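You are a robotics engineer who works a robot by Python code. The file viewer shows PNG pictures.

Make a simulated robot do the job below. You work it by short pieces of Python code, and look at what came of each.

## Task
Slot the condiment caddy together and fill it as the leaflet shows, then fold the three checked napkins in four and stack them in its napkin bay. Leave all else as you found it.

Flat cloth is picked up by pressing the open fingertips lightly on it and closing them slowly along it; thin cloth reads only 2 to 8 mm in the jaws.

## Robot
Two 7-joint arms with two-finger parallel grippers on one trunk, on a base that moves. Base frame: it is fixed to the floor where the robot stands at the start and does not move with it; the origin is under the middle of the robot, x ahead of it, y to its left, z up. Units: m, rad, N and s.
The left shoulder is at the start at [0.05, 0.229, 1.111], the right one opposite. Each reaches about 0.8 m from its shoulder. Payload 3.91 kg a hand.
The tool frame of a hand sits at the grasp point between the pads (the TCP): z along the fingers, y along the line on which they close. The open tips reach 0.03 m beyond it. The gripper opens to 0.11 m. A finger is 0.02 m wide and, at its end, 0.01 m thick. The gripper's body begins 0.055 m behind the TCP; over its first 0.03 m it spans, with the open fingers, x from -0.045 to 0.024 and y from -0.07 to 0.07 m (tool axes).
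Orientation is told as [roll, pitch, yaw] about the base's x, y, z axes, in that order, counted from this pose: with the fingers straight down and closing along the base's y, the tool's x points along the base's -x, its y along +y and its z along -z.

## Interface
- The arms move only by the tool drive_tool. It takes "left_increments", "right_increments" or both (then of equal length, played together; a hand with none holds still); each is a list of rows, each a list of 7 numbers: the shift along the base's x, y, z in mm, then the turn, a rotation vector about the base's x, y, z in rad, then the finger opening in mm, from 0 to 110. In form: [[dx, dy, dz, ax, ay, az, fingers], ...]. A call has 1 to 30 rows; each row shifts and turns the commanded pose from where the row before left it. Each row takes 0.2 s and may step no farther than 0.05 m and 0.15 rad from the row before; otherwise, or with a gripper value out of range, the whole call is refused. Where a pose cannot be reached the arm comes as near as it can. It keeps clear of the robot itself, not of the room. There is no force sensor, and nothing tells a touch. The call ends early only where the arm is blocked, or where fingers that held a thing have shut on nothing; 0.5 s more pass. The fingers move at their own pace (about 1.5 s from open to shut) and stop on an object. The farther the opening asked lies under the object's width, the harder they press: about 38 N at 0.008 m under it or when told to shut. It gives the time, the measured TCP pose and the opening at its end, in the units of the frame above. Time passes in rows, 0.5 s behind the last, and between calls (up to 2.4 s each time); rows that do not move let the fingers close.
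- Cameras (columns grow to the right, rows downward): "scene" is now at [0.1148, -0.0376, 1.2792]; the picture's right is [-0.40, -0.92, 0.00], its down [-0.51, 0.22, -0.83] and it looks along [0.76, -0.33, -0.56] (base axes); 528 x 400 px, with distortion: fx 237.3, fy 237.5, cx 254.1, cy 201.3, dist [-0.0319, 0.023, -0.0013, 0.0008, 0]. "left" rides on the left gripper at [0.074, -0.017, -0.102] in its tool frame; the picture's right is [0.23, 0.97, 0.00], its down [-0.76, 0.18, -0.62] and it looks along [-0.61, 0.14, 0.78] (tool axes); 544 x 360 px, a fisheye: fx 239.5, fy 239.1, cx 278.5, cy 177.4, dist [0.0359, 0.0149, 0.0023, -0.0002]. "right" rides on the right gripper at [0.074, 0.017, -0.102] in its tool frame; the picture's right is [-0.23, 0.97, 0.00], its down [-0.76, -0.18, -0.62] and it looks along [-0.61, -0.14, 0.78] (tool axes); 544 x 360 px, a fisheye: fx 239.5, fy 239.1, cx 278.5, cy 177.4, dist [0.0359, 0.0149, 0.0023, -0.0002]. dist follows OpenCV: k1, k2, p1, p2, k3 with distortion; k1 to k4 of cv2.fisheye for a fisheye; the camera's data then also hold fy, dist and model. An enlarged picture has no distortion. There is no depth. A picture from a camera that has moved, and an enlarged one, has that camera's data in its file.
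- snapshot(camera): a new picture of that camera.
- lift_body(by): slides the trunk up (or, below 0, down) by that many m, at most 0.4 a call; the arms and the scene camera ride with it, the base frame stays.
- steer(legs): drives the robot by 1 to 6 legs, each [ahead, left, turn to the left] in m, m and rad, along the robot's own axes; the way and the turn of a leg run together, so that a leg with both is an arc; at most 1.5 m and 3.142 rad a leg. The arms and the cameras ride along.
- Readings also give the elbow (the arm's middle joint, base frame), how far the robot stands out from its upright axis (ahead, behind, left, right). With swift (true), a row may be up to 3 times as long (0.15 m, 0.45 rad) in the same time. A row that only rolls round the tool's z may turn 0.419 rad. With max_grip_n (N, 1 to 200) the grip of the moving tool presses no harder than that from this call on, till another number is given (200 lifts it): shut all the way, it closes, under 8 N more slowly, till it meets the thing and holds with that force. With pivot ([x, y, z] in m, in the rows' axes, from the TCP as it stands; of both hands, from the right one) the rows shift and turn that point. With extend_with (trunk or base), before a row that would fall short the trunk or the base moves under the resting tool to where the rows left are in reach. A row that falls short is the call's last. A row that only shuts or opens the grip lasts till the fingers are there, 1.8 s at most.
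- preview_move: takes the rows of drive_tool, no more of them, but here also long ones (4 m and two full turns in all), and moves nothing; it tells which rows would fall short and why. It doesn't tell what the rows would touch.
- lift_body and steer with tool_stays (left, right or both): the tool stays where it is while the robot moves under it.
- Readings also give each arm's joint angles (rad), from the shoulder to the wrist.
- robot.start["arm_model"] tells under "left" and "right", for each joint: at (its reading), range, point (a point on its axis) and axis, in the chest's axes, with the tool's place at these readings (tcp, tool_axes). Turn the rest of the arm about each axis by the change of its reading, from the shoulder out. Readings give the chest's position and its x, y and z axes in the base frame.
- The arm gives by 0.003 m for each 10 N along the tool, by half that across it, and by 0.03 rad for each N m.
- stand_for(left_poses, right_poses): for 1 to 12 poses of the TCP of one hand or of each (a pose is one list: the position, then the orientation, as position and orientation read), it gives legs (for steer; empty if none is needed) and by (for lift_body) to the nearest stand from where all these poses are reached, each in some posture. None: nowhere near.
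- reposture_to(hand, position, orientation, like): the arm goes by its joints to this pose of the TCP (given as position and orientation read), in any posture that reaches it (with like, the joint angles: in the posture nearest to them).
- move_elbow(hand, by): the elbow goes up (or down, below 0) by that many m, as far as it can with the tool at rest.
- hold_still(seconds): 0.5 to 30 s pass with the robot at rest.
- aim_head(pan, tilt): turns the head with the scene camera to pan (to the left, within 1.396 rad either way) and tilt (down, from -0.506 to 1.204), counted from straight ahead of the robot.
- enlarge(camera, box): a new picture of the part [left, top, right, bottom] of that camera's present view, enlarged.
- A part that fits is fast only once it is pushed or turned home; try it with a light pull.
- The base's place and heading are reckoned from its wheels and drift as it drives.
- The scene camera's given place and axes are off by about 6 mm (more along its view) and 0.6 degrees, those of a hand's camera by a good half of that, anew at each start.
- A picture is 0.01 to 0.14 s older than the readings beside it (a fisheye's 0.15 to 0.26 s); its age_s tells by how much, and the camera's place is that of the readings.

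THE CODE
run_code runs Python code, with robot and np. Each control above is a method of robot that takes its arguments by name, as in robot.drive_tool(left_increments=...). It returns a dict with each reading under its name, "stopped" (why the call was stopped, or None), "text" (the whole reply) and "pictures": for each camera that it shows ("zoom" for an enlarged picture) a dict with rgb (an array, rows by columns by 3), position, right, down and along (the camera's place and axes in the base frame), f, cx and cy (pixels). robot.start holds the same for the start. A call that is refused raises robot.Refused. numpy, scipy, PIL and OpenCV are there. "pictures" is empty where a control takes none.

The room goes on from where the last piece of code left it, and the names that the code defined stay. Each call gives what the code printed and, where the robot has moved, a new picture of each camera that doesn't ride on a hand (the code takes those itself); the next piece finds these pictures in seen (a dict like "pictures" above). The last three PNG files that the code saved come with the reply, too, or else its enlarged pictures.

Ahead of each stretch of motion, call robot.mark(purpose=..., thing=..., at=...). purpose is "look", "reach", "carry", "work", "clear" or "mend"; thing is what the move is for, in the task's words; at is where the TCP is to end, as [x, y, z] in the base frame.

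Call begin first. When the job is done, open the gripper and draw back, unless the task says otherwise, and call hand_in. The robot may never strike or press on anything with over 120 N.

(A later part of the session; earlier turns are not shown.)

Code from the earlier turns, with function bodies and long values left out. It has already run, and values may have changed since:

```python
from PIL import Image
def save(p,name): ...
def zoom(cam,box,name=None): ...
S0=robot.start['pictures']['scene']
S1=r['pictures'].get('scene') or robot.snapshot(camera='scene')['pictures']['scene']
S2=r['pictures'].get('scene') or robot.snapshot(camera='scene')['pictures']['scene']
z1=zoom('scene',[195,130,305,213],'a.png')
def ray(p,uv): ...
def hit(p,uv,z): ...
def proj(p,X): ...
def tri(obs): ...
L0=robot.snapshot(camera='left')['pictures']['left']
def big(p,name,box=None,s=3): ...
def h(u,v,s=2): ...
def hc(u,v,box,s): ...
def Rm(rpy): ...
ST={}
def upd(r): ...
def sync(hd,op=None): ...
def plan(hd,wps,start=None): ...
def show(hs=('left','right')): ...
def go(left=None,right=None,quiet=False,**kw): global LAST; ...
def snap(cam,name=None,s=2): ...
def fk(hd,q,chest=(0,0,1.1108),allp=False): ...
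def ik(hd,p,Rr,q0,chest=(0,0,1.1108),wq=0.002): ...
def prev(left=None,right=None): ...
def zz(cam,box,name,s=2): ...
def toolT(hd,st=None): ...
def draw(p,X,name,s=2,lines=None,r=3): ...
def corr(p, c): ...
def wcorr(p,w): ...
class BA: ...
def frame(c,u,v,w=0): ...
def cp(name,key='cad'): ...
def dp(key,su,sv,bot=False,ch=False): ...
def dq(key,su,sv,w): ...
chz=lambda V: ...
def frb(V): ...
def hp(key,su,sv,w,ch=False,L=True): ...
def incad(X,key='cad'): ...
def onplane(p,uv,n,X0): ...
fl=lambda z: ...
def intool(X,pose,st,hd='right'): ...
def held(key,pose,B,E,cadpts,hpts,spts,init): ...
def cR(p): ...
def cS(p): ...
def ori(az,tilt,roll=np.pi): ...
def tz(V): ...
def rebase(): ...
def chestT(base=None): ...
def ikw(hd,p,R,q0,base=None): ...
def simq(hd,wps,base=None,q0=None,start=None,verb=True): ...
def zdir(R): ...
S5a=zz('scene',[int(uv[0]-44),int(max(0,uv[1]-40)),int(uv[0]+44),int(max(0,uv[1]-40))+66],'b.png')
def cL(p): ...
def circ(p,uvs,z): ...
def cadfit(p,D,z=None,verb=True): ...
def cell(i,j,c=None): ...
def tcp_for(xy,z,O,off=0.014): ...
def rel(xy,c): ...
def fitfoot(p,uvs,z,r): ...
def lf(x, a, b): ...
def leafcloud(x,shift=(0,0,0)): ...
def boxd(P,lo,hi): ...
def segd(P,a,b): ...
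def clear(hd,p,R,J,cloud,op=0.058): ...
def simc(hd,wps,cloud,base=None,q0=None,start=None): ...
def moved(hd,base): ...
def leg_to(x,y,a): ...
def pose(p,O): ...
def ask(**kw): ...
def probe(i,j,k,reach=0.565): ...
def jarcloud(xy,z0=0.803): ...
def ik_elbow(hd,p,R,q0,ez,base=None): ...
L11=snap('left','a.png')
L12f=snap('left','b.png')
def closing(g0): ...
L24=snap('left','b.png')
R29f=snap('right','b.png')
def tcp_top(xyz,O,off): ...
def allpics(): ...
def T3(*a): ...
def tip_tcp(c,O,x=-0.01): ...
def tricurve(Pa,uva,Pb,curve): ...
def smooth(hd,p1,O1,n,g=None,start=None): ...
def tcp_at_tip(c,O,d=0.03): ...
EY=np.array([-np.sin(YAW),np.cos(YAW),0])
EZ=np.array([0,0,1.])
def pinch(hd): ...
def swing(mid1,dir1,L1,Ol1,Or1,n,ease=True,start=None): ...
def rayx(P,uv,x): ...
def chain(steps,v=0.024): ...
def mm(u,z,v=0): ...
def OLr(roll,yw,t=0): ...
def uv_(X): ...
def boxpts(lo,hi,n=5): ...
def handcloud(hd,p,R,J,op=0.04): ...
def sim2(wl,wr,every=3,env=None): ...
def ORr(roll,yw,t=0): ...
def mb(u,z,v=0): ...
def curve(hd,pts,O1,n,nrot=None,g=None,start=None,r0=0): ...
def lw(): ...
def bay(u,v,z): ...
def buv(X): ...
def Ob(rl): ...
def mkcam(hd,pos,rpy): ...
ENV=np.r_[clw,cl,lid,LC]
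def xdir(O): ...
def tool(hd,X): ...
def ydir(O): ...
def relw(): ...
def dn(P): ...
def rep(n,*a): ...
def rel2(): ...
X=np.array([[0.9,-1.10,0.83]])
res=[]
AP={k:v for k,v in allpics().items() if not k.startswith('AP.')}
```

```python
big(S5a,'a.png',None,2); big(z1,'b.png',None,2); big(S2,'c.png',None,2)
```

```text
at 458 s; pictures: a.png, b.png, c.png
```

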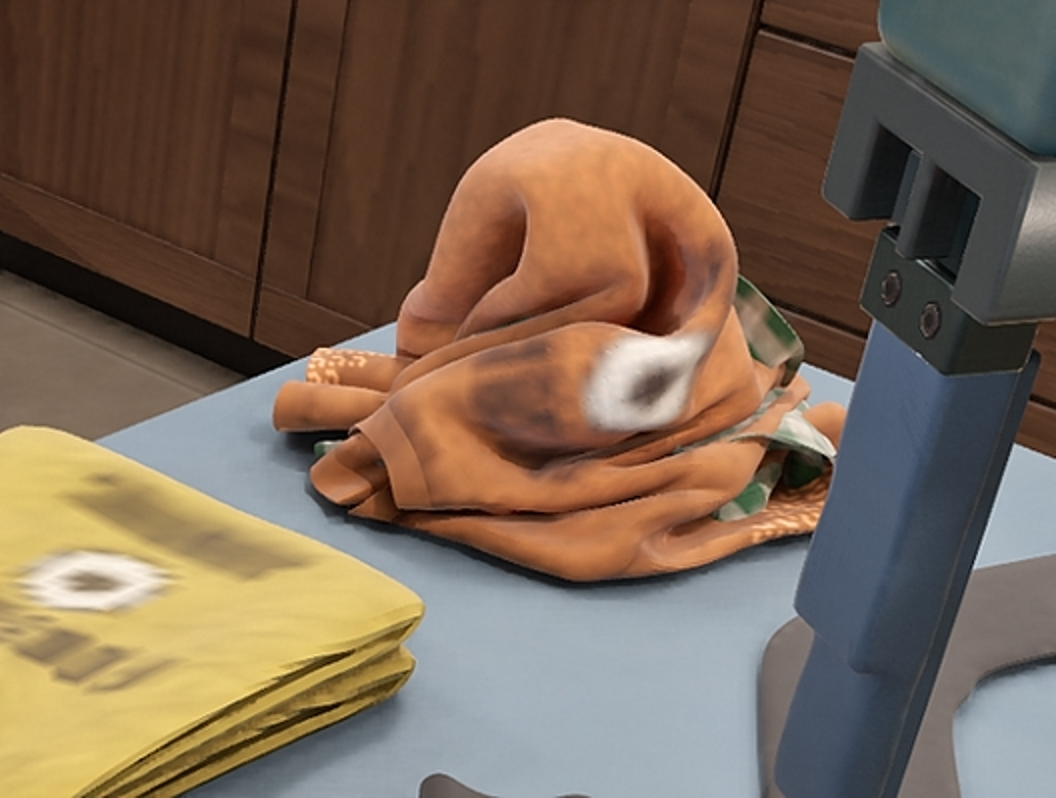

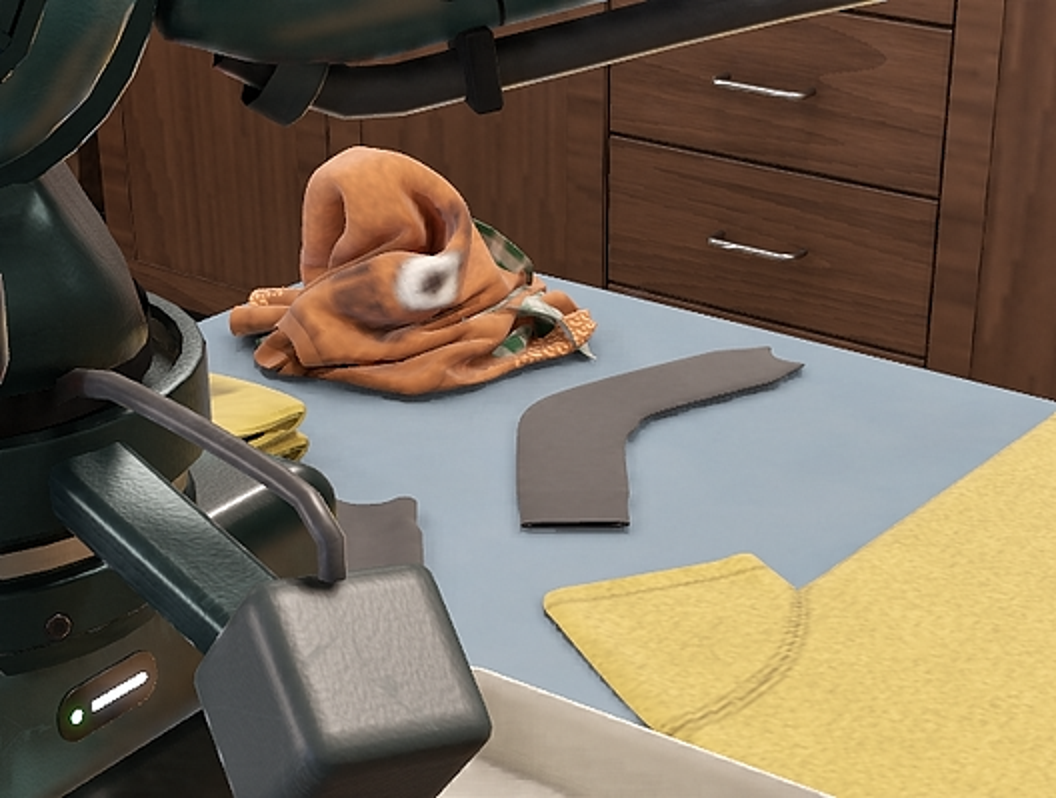

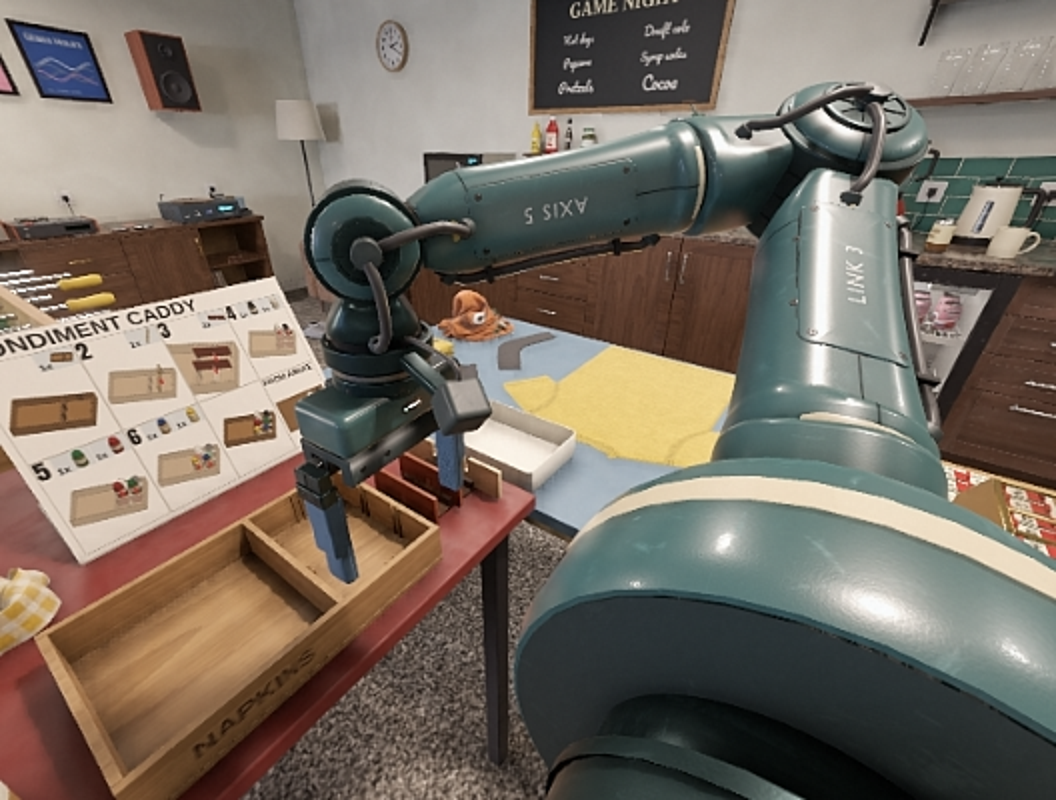

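```python
for k,p in AP.items():
    if p.get('model')=='fisheye' and (np.array(p['position'])[0]>0.7 or np.array(p['position'])[2]>1.25): print(k,np.round(p['position'],2),np.round(p['along'],2))
big(L24,'a.png',None,2); big(L11,'b.png',None,2); big(L12f,'c.png',None,2)
```

```text
L2 [ 0.73 -0.01  1.2 ] [ 0.13 -0.15 -0.98]
L3 [ 0.93 -0.01  1.09] [ 0.18 -0.17 -0.97]
L4f [ 1.01 -0.03  1.02] [ 0.12 -0.16 -0.98]
L11 [ 0.97 -0.02  1.02] [ 0.23 -0.5  -0.84]
L12f [ 0.99 -0.16  1.  ] [ 0.2  -0.5  -0.84]
L20 [0.8  0.01 1.12] [-0.37 -0.04 -0.93]
L24 [ 0.72 -0.04  1.36] [ 0.04 -0.17 -0.99]
R29f [ 0.95 -0.49  1.07] [ 0.12  0.18 -0.98]
l1 [0.72 0.07 1.05] [-0.72 -0.05 -0.69]
at 458 s; pictures: a.png, b.png, c.png
```

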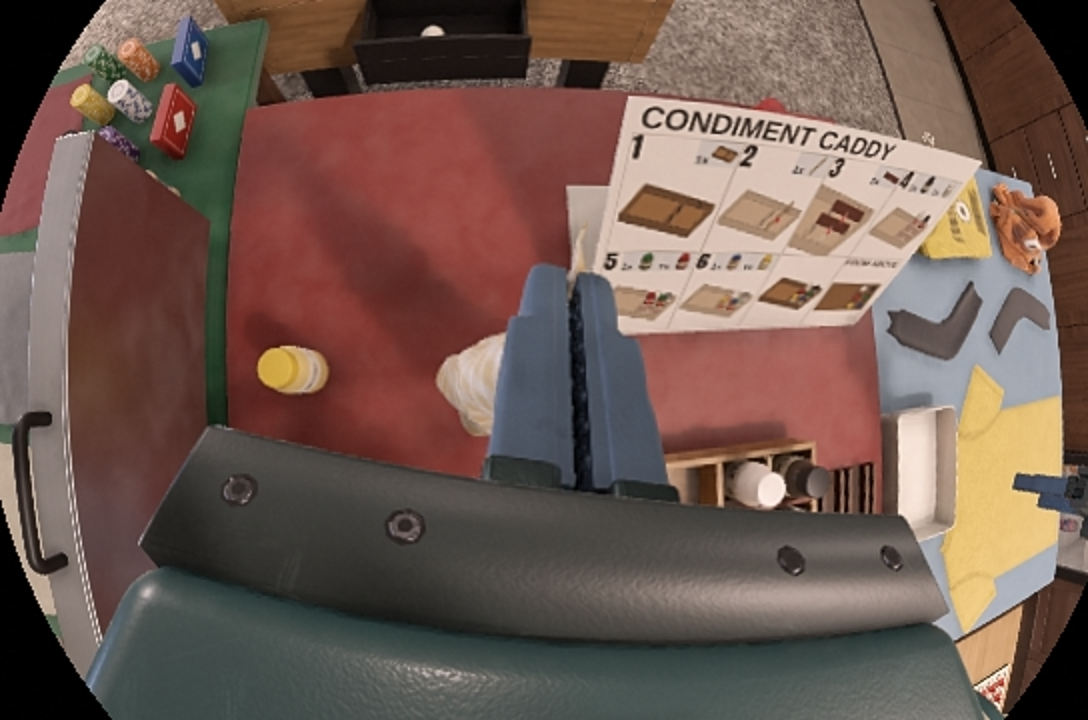

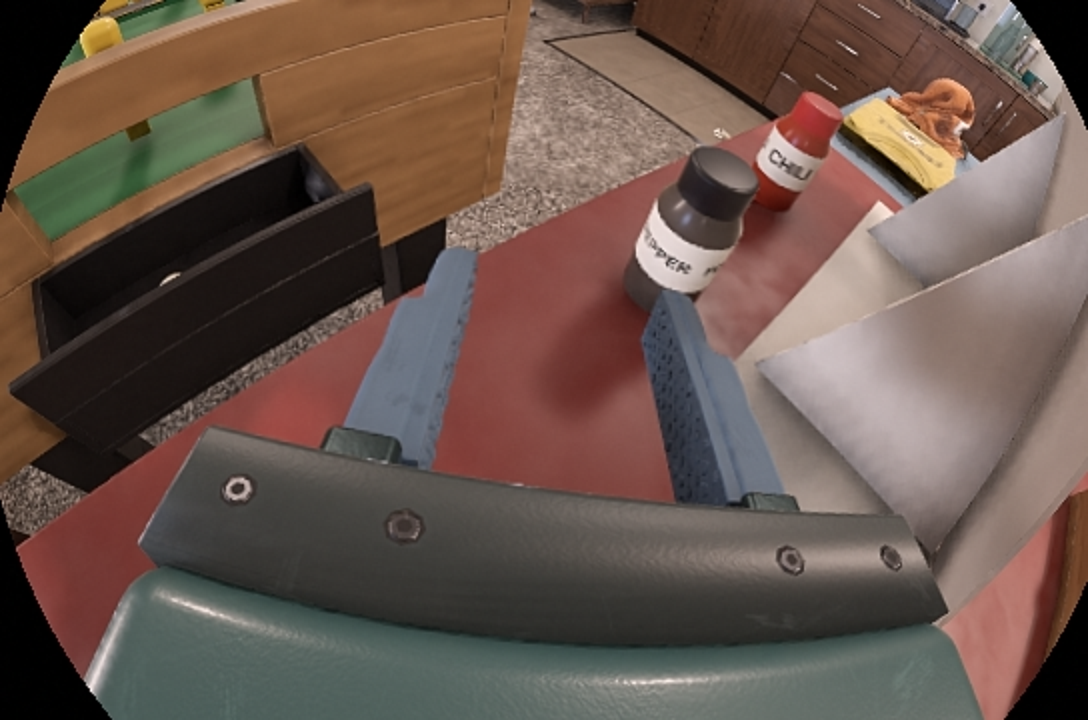

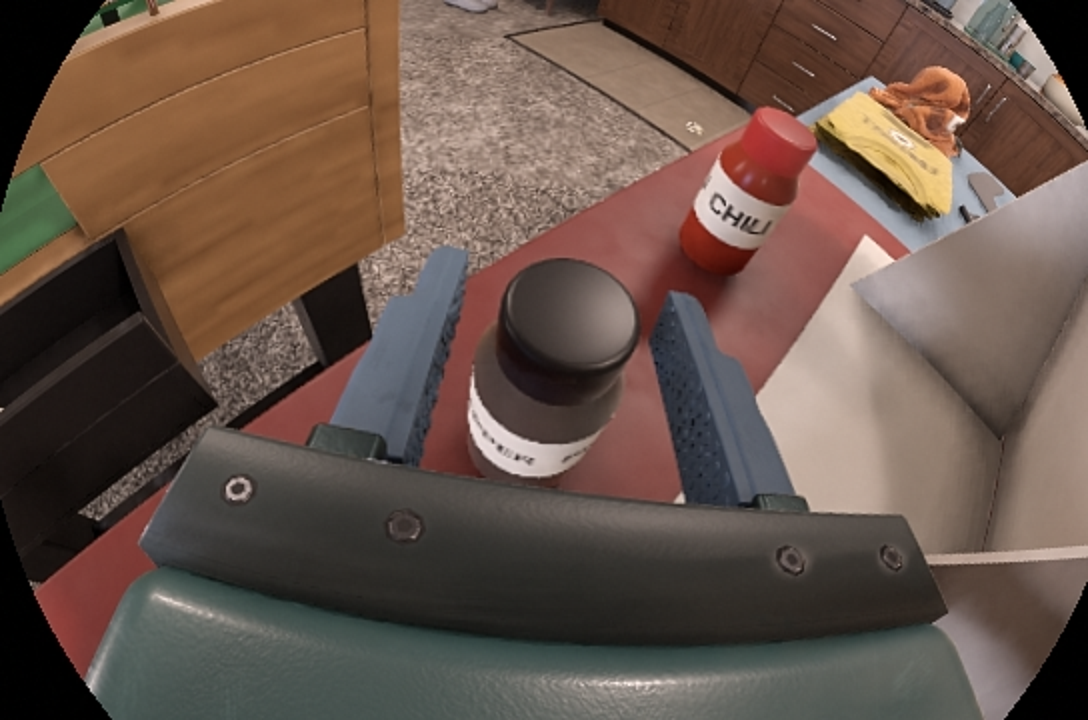

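```python
print(hit(cL(L12f),h(695,128),0.02),hit(cL(L11),h(720,135),0.02),hit(cL(L24),h(928,140),0.02))
t=[]
for p,(u,v) in [(L12f,(347,64)),(L11,(360,67)),(L24,(464,70))]:
    t.append(np.array(Image.fromarray(p['rgb']).crop((u-20,v-20,u+20,v+20)).resize((360,360),Image.BICUBIC)))
Image.fromarray(np.hstack(t)).save('a.png'); big(R29f,'b.png',None,2)
```

```text
[ 1.5866 -2.0688  0.02  ] [ 1.5989 -2.066   0.02  ] [ 1.5725 -2.0949  0.02  ]
at 458 s; pictures: a.png, b.png
```

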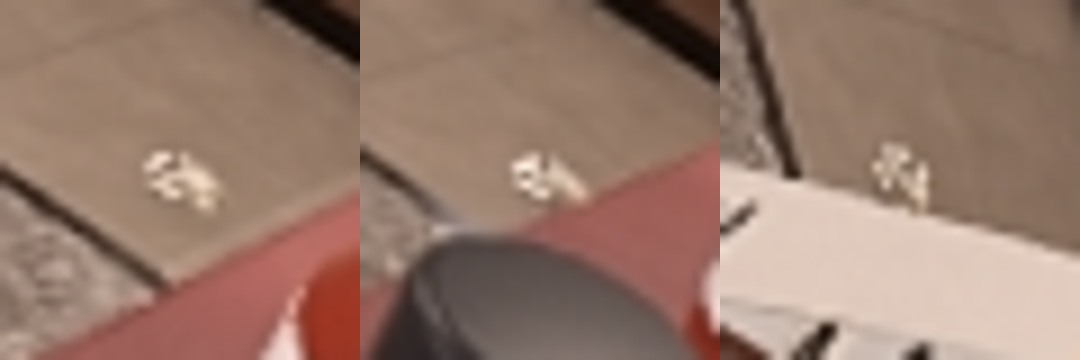

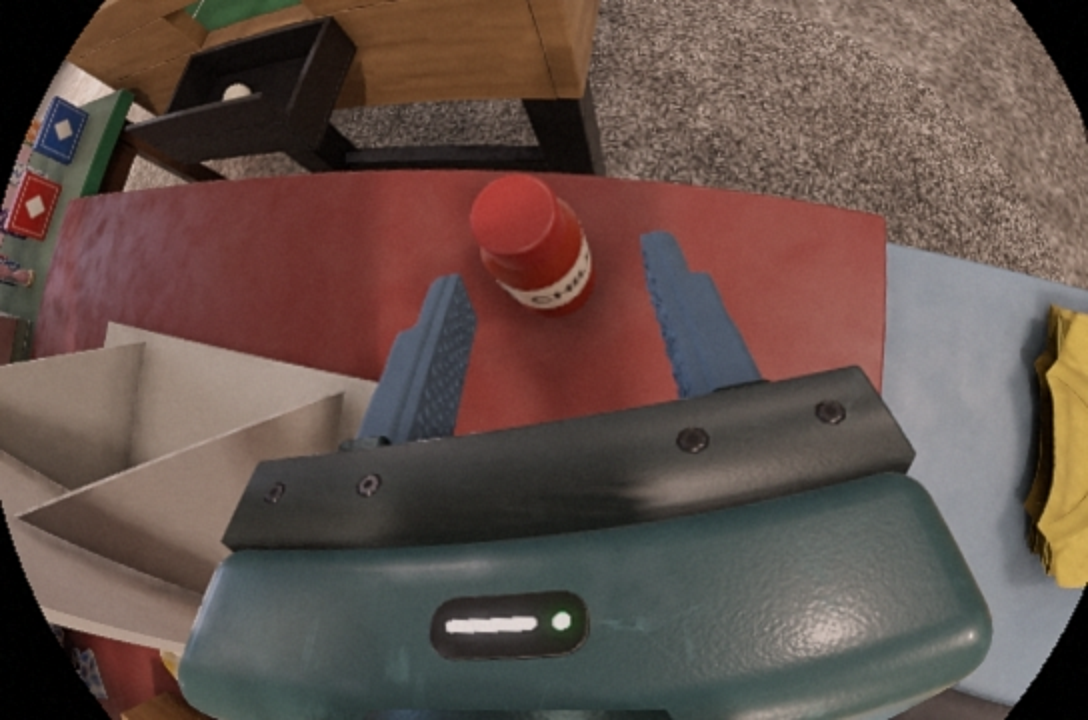

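```python
big(L0,'a.png',None,2)
print(robot.start.keys())
for k,v in robot.start['pictures'].items(): print(k,np.round(v['position'],2),np.round(v['along'],2))
ks=list(robot.start['pictures'].keys())
if 'left' in ks: big(robot.start['pictures']['left'],'b.png',None,2)
if 'right' in ks: big(robot.start['pictures']['right'],'c.png',None,2)
print(robot.start['text'][:3000])
```

```text
dict_keys(['stopped', 'text', 'clock', 'left_position', 'left_orientation', 'left_opening', 'left_joint angles', 'left_elbow', 'right_position', 'right_orientation', 'right_opening', 'right_joint angles', 'right_elbow', 'trunk travel left (down, up)', 'robot x, y, heading', 'stands out', 'chest position', 'chest axes', 'head pan, tilt', 'pictures', 'arm_model'])
scene [ 0.11 -0.04  1.28] [ 0.76 -0.33 -0.56]
right [ 0.23 -0.27  1.14] [ 0.61 -0.15 -0.78]
left [0.3  0.38 1.05] [ 0.61  0.14 -0.78]
clock: 0.0
left_position: [0.3708, 0.3963, 0.9523]
left_orientation: [-0.005, 0.0, 0.007]
left_opening: 0.11
left_joint angles: [1.333, 1.45, -1.21, 1.998, -1.539, 1.693, -2.588]
left_elbow: [0.1061, 0.5349, 1.1042]
right_position: [0.3088, -0.2846, 1.0417]
right_orientation: [-0.003, -0.009, -0.004]
right_opening: 0.11
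right_joint angles: [-0.18, 2.075, 0.471, 2.286, -1.037, 1.429, -2.293]
right_elbow: [0.0959, -0.496, 1.2631]
trunk travel left (down, up): [-0.331, 0.172]
robot x, y, heading: [-0.0016, 0.0002, -0.001]
stands out: [0.42, 0.3, 0.6, 0.57]
chest position: [-0.0002, -0.0001, 1.1108]
chest axes: [[1.0, 0.0, 0.0], [0.0, 1.0, 0.0], [0.0, 0.0, 1.0]]
head pan, tilt: [-0.414, 0.592]
at 458 s; pictures: a.png, b.png, c.png
```

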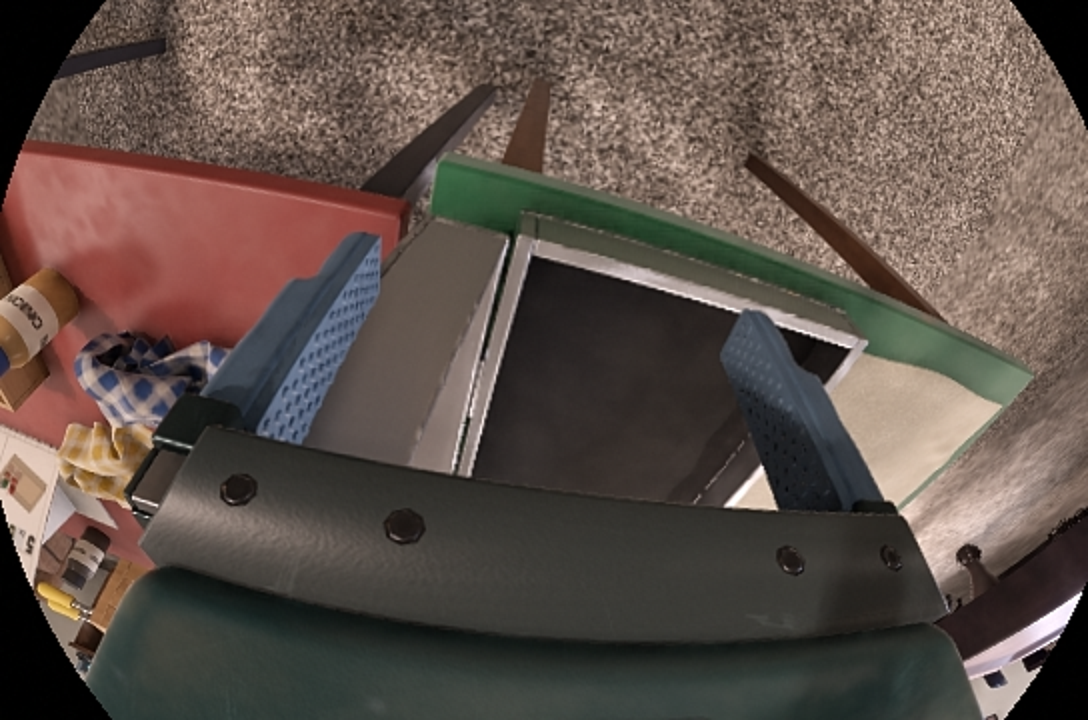

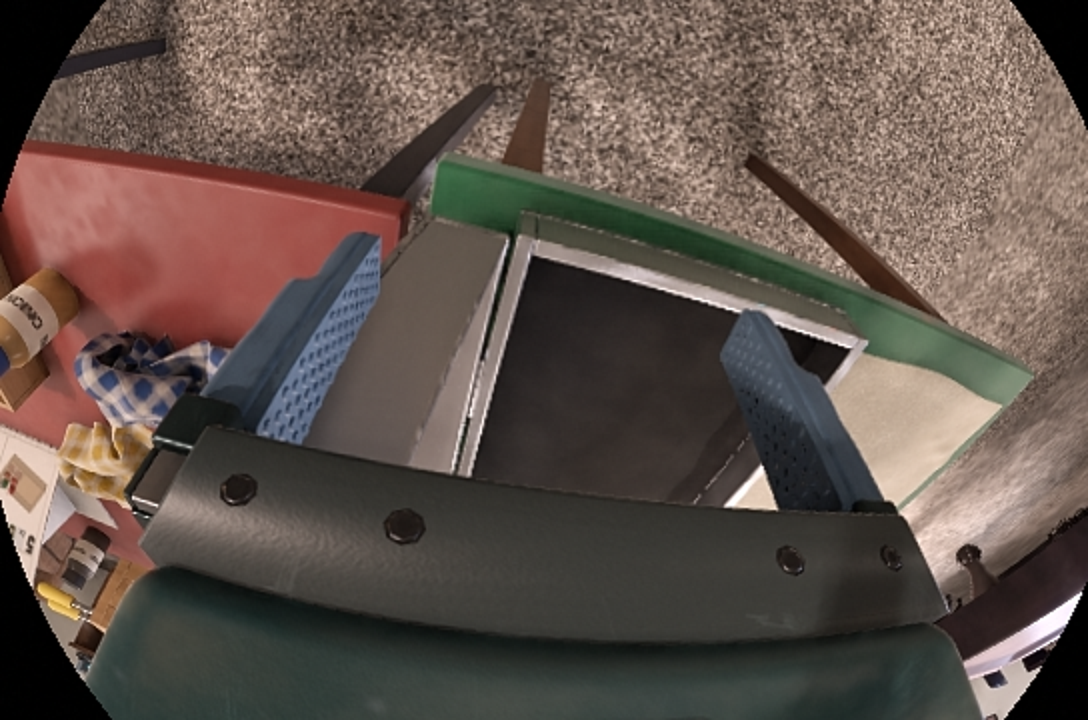

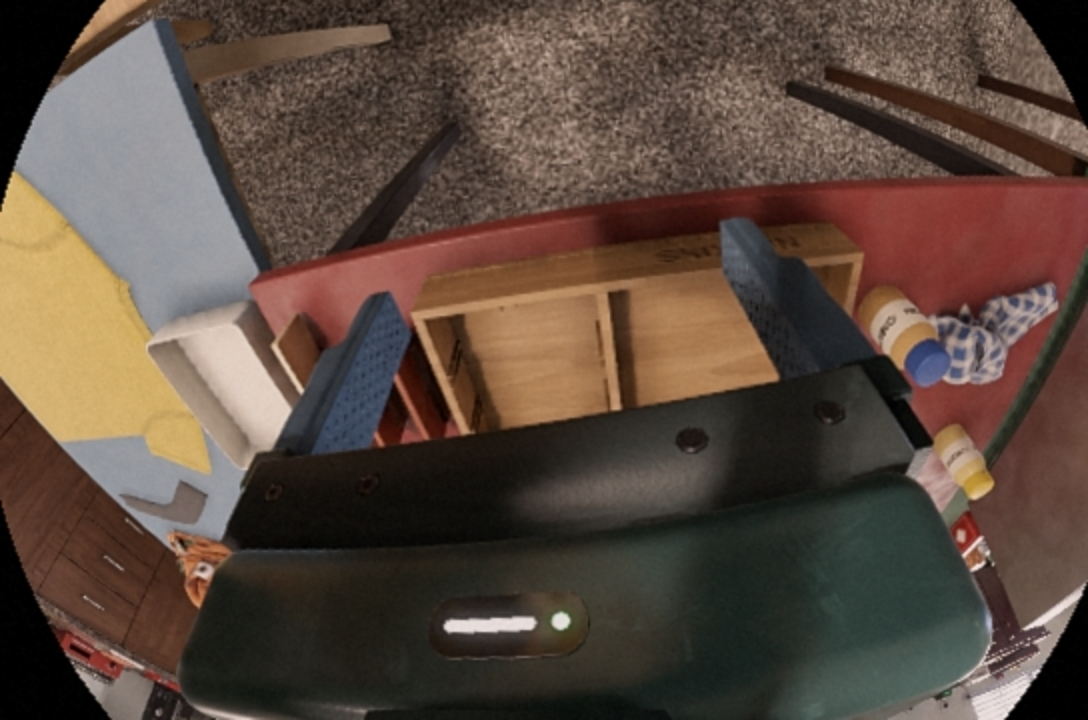

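```python
robot.mark(purpose='look',thing='third checked napkin',at=[float(x) for x in ST['left_position']])
upd(robot.aim_head(pan=1.39,tilt=0.45))
HL=snap('scene','a.png')
```

```text
at 460 s; pictures: scene, a.png
```

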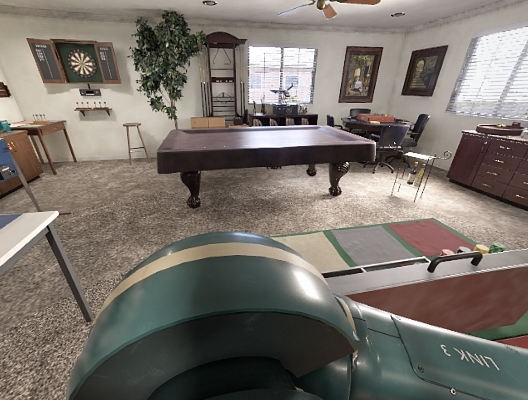

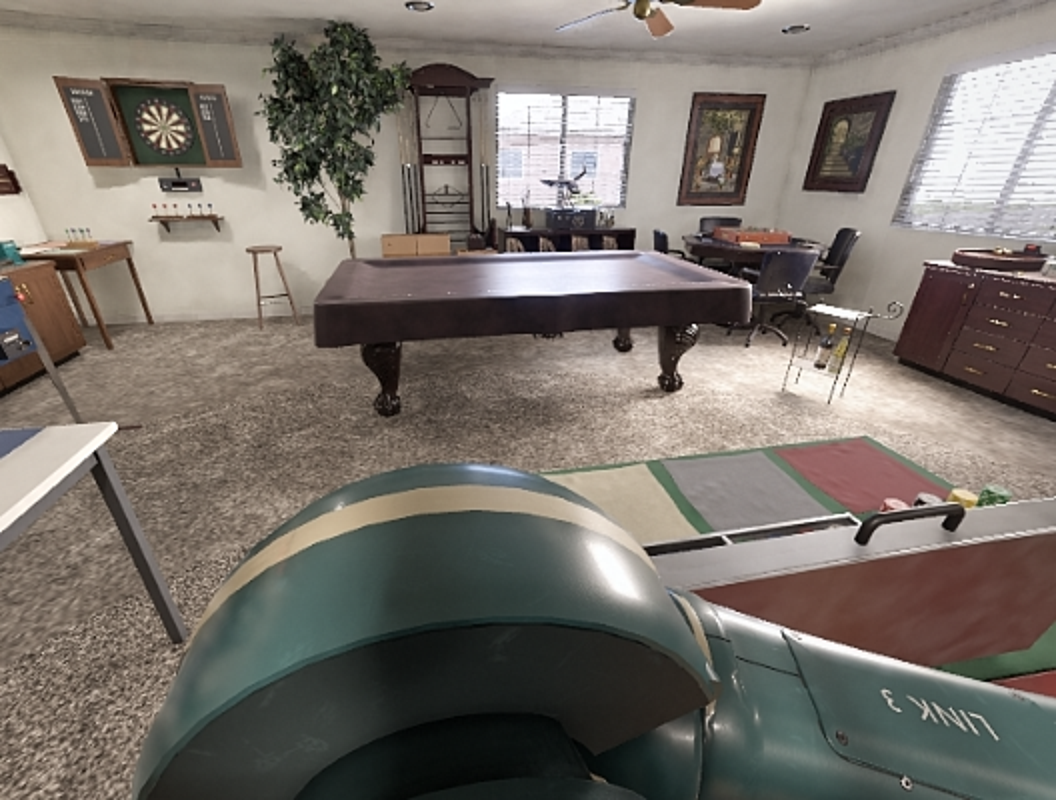

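```python
def mont(cam,boxes,name,w=528):
    t=[]
    for b in boxes:
        p=robot.enlarge(camera=cam,box=b)['pictures']['zoom']; im=Image.fromarray(p['rgb']); t.append(np.array(im.resize((528,400 if cam=='scene' else 528))))
    while len(t)%2: t.append(np.zeros_like(t[0]))
    Image.fromarray(np.vstack([np.hstack(t[i:i+2]) for i in range(0,len(t),2)])).save(name)
mont('scene',[[0,90,110,175],[150,95,290,190],[270,90,420,190],[390,105,528,205]],'a.png')
zz('scene',[270,205,528,300],'b.png')
```

```text
at 460 s; pictures: a.png, b.png
```

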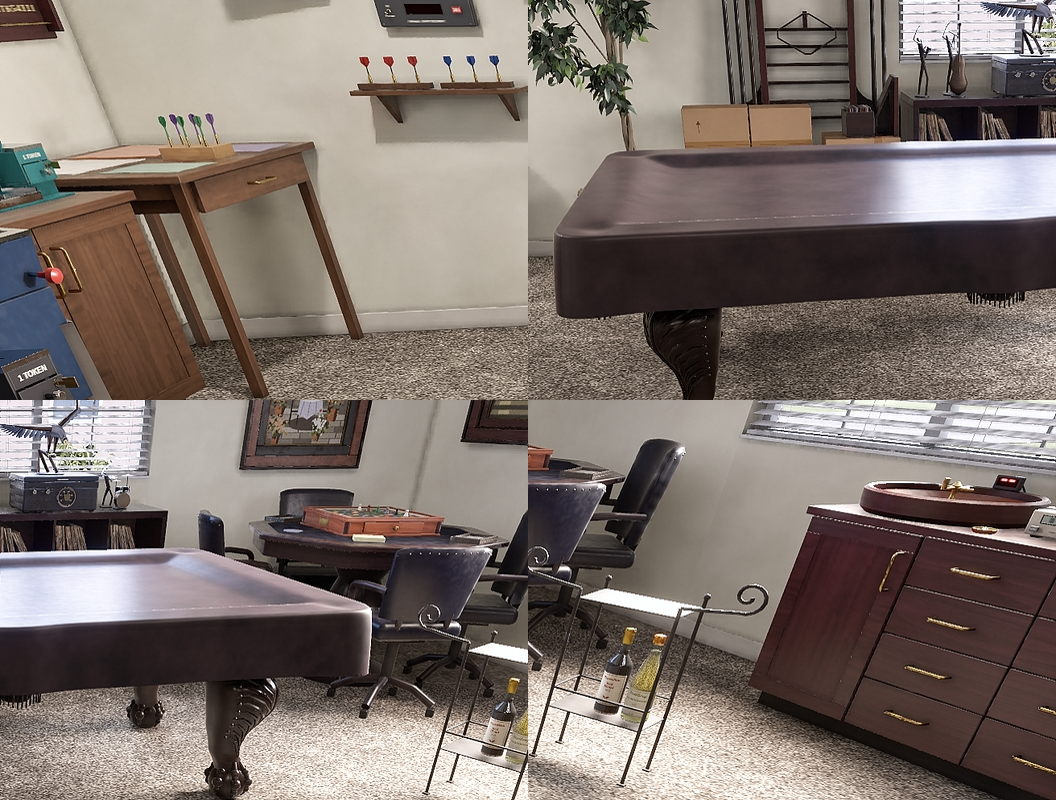

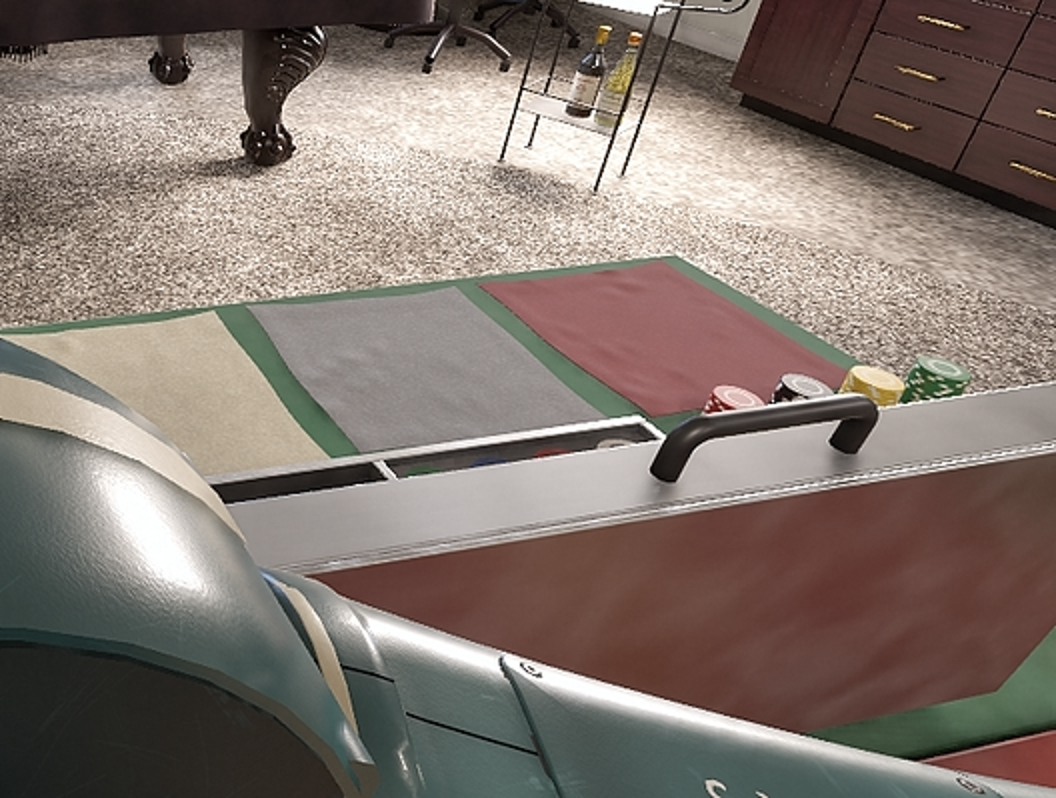

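```python
upd(robot.aim_head(pan=-1.39,tilt=0.5))
HR=snap('scene','a.png')
```

```text
at 462 s; pictures: scene, a.png
```

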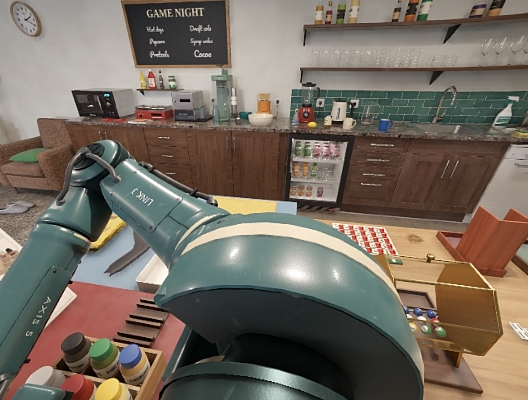

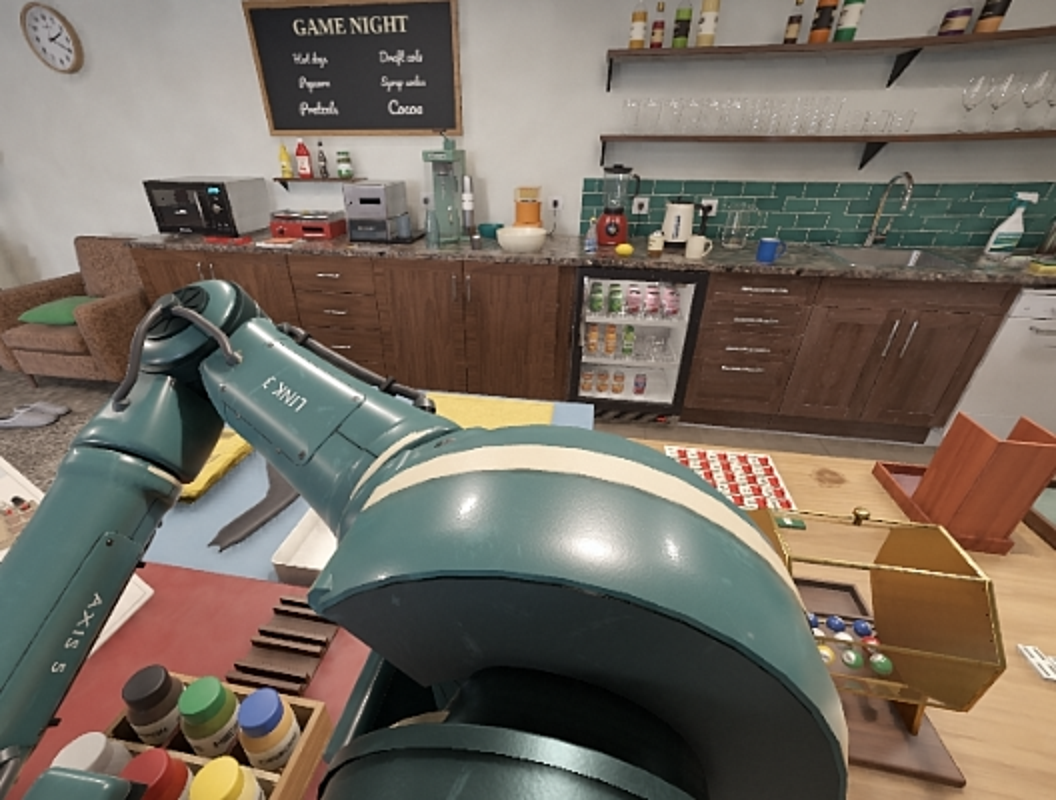

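```python
mont('scene',[[0,105,130,225],[65,80,215,160],[200,80,370,160],[360,85,528,170]],'a.png')
zz('scene',[400,190,528,400],'b.png')
print(ST['stands out'],ST['trunk travel left (down, up)'])
```

```text
[0.58, 0.3, 0.3, 0.45] [-0.449, 0.054]
at 462 s; pictures: a.png, b.png
```

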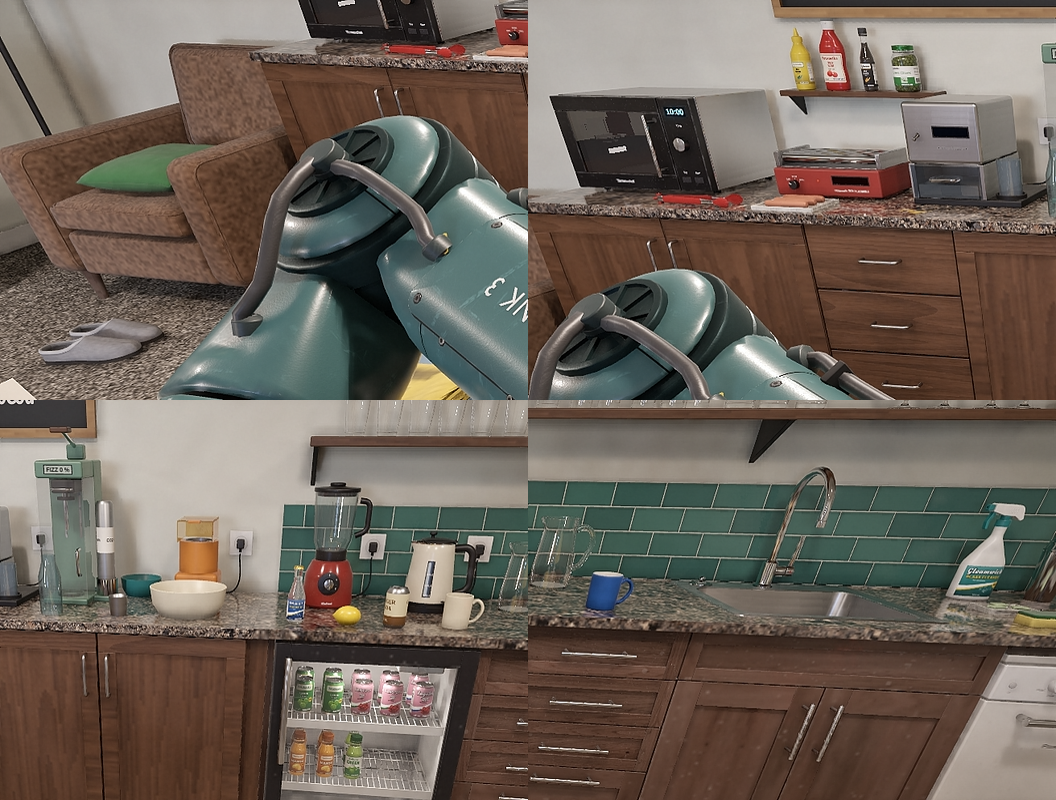

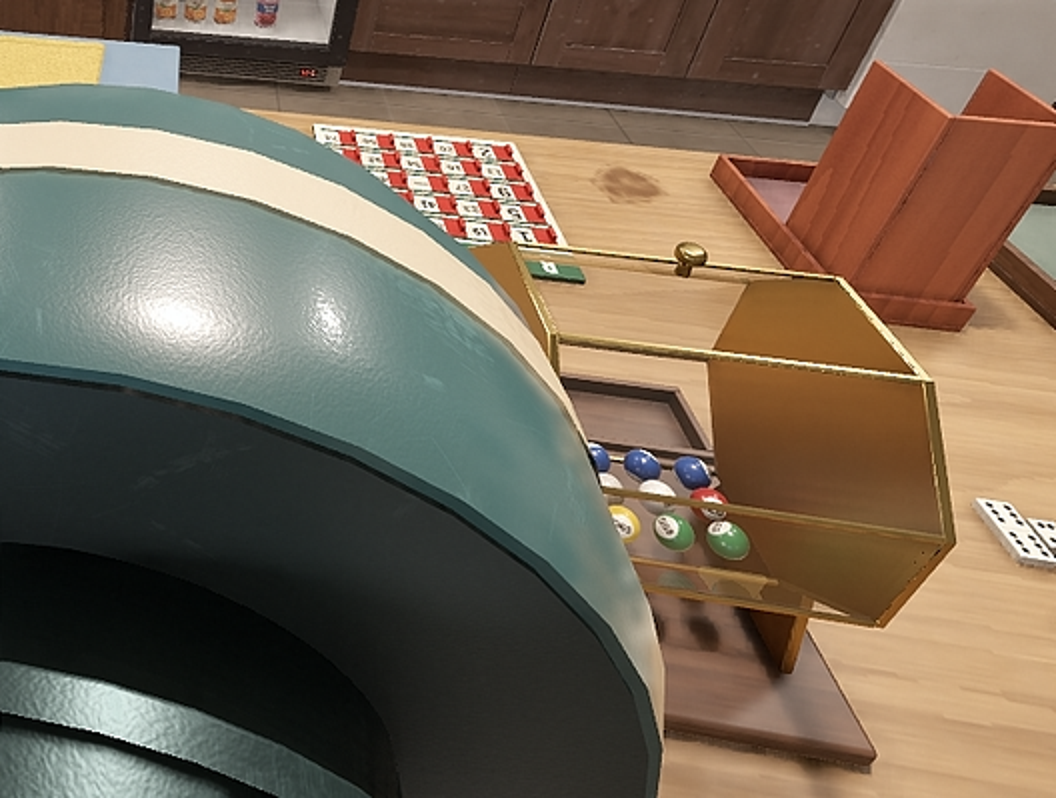

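```python
OLk=ori(-0.9,-0.3); PLk=np.array([0.44,0.30,1.25])
WL=curve('left',[(0.58,-0.12,1.02),(0.53,0.12,1.18),PLk],OLk,20,g=30)
ORk=ori(2.1,-0.15); PRk=np.array([0.585,-0.735,1.12])
WR=curve('right',[(0.47,-0.36,1.0),(0.53,-0.56,1.08),PRk],ORk,20,g=30)
print(max(np.linalg.norm(r[:3]) for r in plan('left',WL)[0]+plan('right',WR)[0]))
sim2(WL,WR,4,ENV)
print(robot.preview_move(left_increments=plan('left',WL)[0],right_increments=plan('right',WR)[0])['text'])
```

```text
42.983079114009314
4 L [ 0.578 -0.166  0.99 ] [ 1.5  0.  -1.6  1.2 -1.4  1.4  0.9] R [ 0.465 -0.313  0.978] [ 1.9  0.9 -2.2  2.2 -1.9  1.4 -1.6] err 0.0 hh 0.024 box Lenv 0.038 fing Renv 0.022 fing
8 L [ 0.573 -0.044  1.074] [ 1.6  0.3 -1.6  1.5 -1.3  1.6  0.8] R [ 0.483 -0.422  1.028] [ 2.   1.2 -2.2  2.1 -1.8  1.5 -1.9] err 0.0 hh 0.072 body Lenv 0.119 fing Renv 0.046 fing
12 L [0.538 0.093 1.166] [ 1.8  0.7 -1.5  1.8 -1.1  1.9  0.6] R [ 0.526 -0.546  1.076] [ 2.1  1.3 -2.1  1.7 -1.7  1.5 -2.2] err 0.0 hh 0.282 body Lenv 0.147 upper Renv 0.098 fing
16 L [0.488 0.217 1.223] [ 2.3  1.  -1.8  1.9 -1.   2.   0.3] R [ 0.561 -0.659  1.106] [ 2.1  1.2 -2.1  1.2 -1.5  1.5 -2.4] err 0.0 hh 0.503 body Lenv 0.154 fing Renv 0.188 fing
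20 L [0.44 0.3  1.25] [ 2.9  1.1 -2.5  2.  -1.   2.  -0.1] R [ 0.585 -0.735  1.12 ] [ 1.8  0.8 -2.   0.3 -1.3  1.5 -2.8] err 0.008 hh 0.622 upper Lenv 0.155 fing Renv 0.280 fing
left hand would fall short: row 20 (row 20: joint 1, 6 at its end (1 is at the shoulder); short by 0.004 m and 0.0 rad; another posture of the arm reaches the last pose; with extend_with the robot looks for a place from which the rows are in reach)
at 462 s; pictures: scene
```

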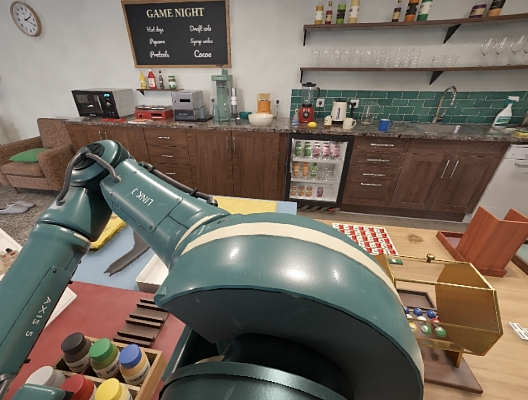

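```python
OLk=ori(-0.9,-0.05); PLk=np.array([0.47,0.33,1.22])
WL=curve('left',[(0.58,-0.12,1.02),(0.54,0.13,1.17),PLk],OLk,20,g=30)
ORk=ori(2.1,-0.1); PRk=np.array([0.555,-0.70,1.12])
WR=curve('right',[(0.47,-0.36,1.0),(0.52,-0.55,1.08),PRk],ORk,20,g=30)
sim2(WL,WR,5,ENV)
print(robot.preview_move(left_increments=plan('left',WL)[0],right_increments=plan('right',WR)[0])['text'])
```

```text
5 L [ 0.58  -0.138  1.009] [ 1.5  0.1 -1.6  1.3 -1.4  1.4  0.9] R [ 0.467 -0.33   0.986] [ 1.9  0.9 -2.2  2.2 -1.8  1.4 -1.6] err 0.0 hh 0.023 box Lenv 0.039 fing Renv 0.022 fing
10 L [0.562 0.031 1.121] [ 1.7  0.6 -1.5  1.7 -1.3  1.6  0.7] R [ 0.495 -0.466  1.048] [ 2.1  1.3 -2.1  2.  -1.7  1.5 -2. ] err 0.0 hh 0.119 body Lenv 0.136 upper Renv 0.055 fing
15 L [0.518 0.207 1.195] [ 1.9  1.1 -1.4  1.9 -1.2  1.9  0.3] R [ 0.533 -0.605  1.097] [ 2.1  1.3 -2.1  1.5 -1.6  1.5 -2.3] err 0.0 hh 0.392 body Lenv 0.130 fing Renv 0.125 fing
20 L [0.47 0.33 1.22] [ 2.8  1.4 -2.3  2.  -1.2  2.  -0.2] R [ 0.555 -0.7    1.12 ] [ 2.   1.1 -2.1  0.8 -1.4  1.5 -2.5] err 0.0 hh 0.640 upper Lenv 0.126 fing Renv 0.238 fing
every row is in reach
at 462 s; pictures: scene
```

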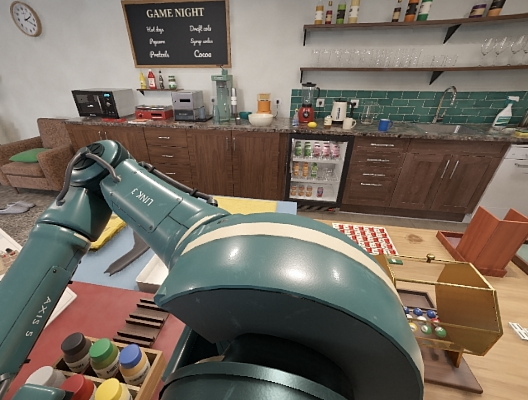

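```python
robot.mark(purpose='look',thing='third checked napkin',at=[0.555,-0.70,1.12])
go(WL,WR)
pL=snap('left','a.png'); pR=snap('right','b.png')
```

```text
left [0.4692 0.3315 1.2196] [-0.003 -0.049  2.248] open 0.0296 q [2.695, 1.405, -2.166, 1.986, -1.213, 2.021, -0.216] elb [0.2511, 0.482, 1.2851]
right [ 0.5553 -0.7027  1.1201] [ 0.003 -0.098 -1.04 ] open 0.0298 q [2.016, 1.093, -2.087, 0.813, -1.401, 1.545, -2.505] elb [0.2782, -0.5519, 1.2889]
t 467.0 base [0.1207, -0.0444, -0.081] chest [0.1203, -0.0416, 1.2296]
at 467 s; pictures: scene, a.png, b.png
```

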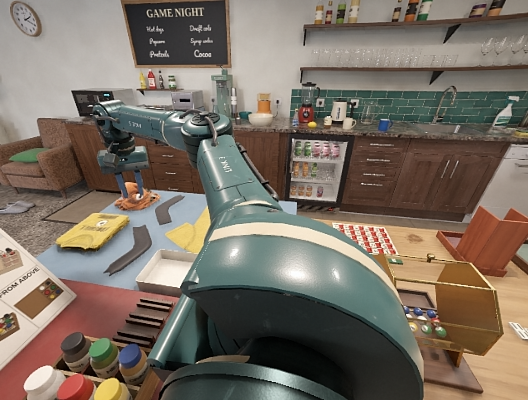

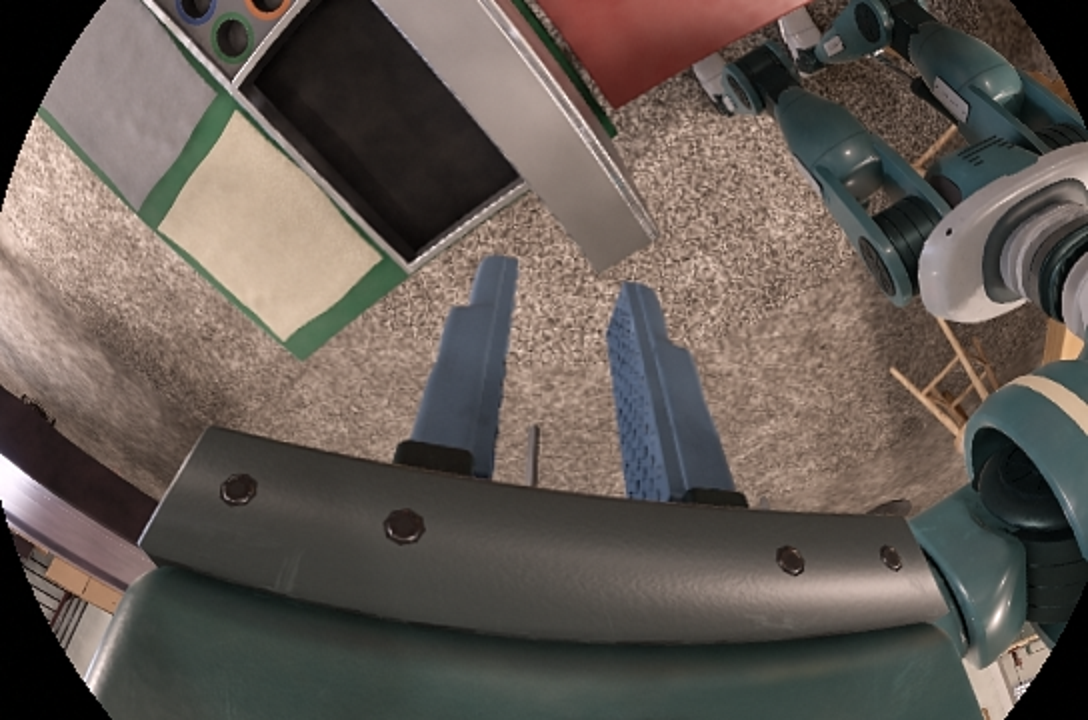

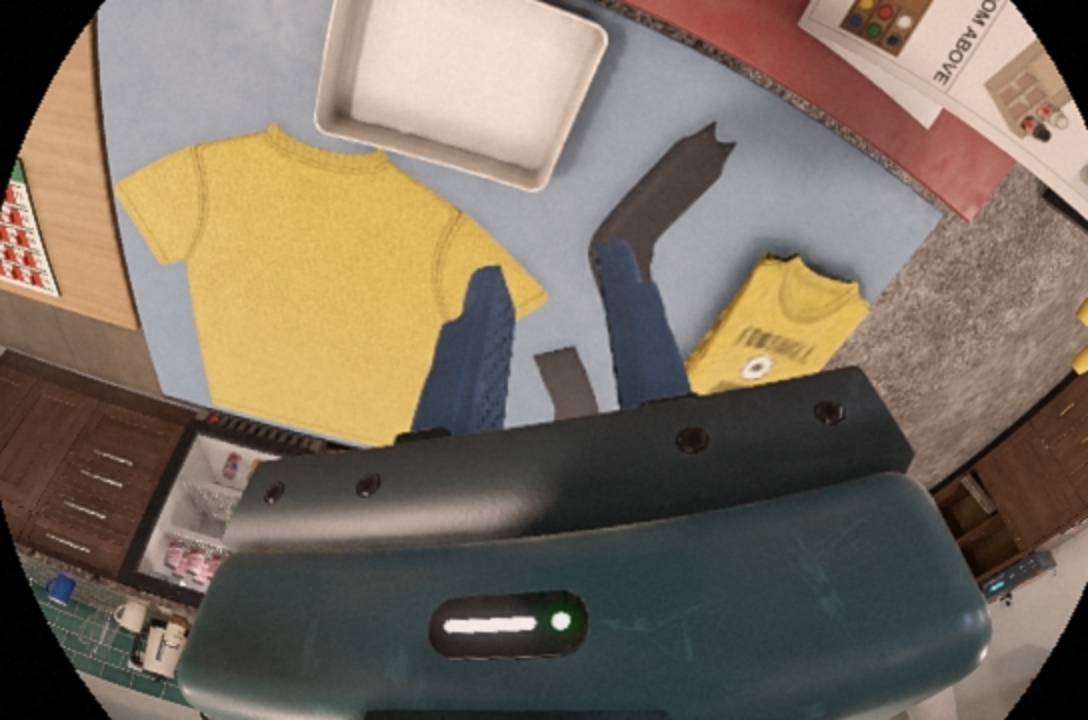

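```python
ORk2=ori(2.15,-0.5); wr=PRk-0.19*zdir(ORk); PRk2=wr+0.19*zdir(ORk2); print(PRk2)
WR=smooth('right',PRk2,ORk2,7); WL=smooth('left',PLk+np.array([0,-0.02,0]),ori(-1.8,-0.02),10)
sim2(WL,WR,5,ENV)
go(WL,WR)
pL=snap('left','a.png'); pR=snap('right','b.png')
```

```text
[ 0.5953 -0.7599  1.1423]
5 L [0.47 0.32 1.22] [ 2.8  1.4 -2.3  2.  -1.2  2.  -0.7] R [ 0.588 -0.749  1.138] [ 2.   1.1 -2.1  0.8 -1.6  1.3 -2.5] err 0.0 hh 0.640 upper Lenv 0.140 fing Renv 0.302 fing
10 L [0.47 0.31 1.22] [ 2.8  1.4 -2.3  2.  -1.2  1.9 -1.1] R [ 0.595 -0.76   1.142] [ 2.   1.1 -2.1  0.8 -1.6  1.2 -2.5] err 0.0 hh 0.640 upper Lenv 0.140 fing Renv 0.304 body
left [0.4694 0.3105 1.2198] [-0.005 -0.026  1.346] open 0.0296 q [2.595, 1.396, -2.046, 2.035, -1.196, 1.981, -1.049] elb [0.2559, 0.481, 1.2851]
right [ 0.5957 -0.7624  1.1418] [ 0.004 -0.492 -0.995] open 0.0298 q [2.018, 1.086, -2.096, 0.805, -1.62, 1.215, -2.51] elb [0.2789, -0.5508, 1.289]
t 469.3 base [0.1207, -0.0444, -0.081] chest [0.1202, -0.0418, 1.2296]
at 469 s; pictures: scene, a.png, b.png
```

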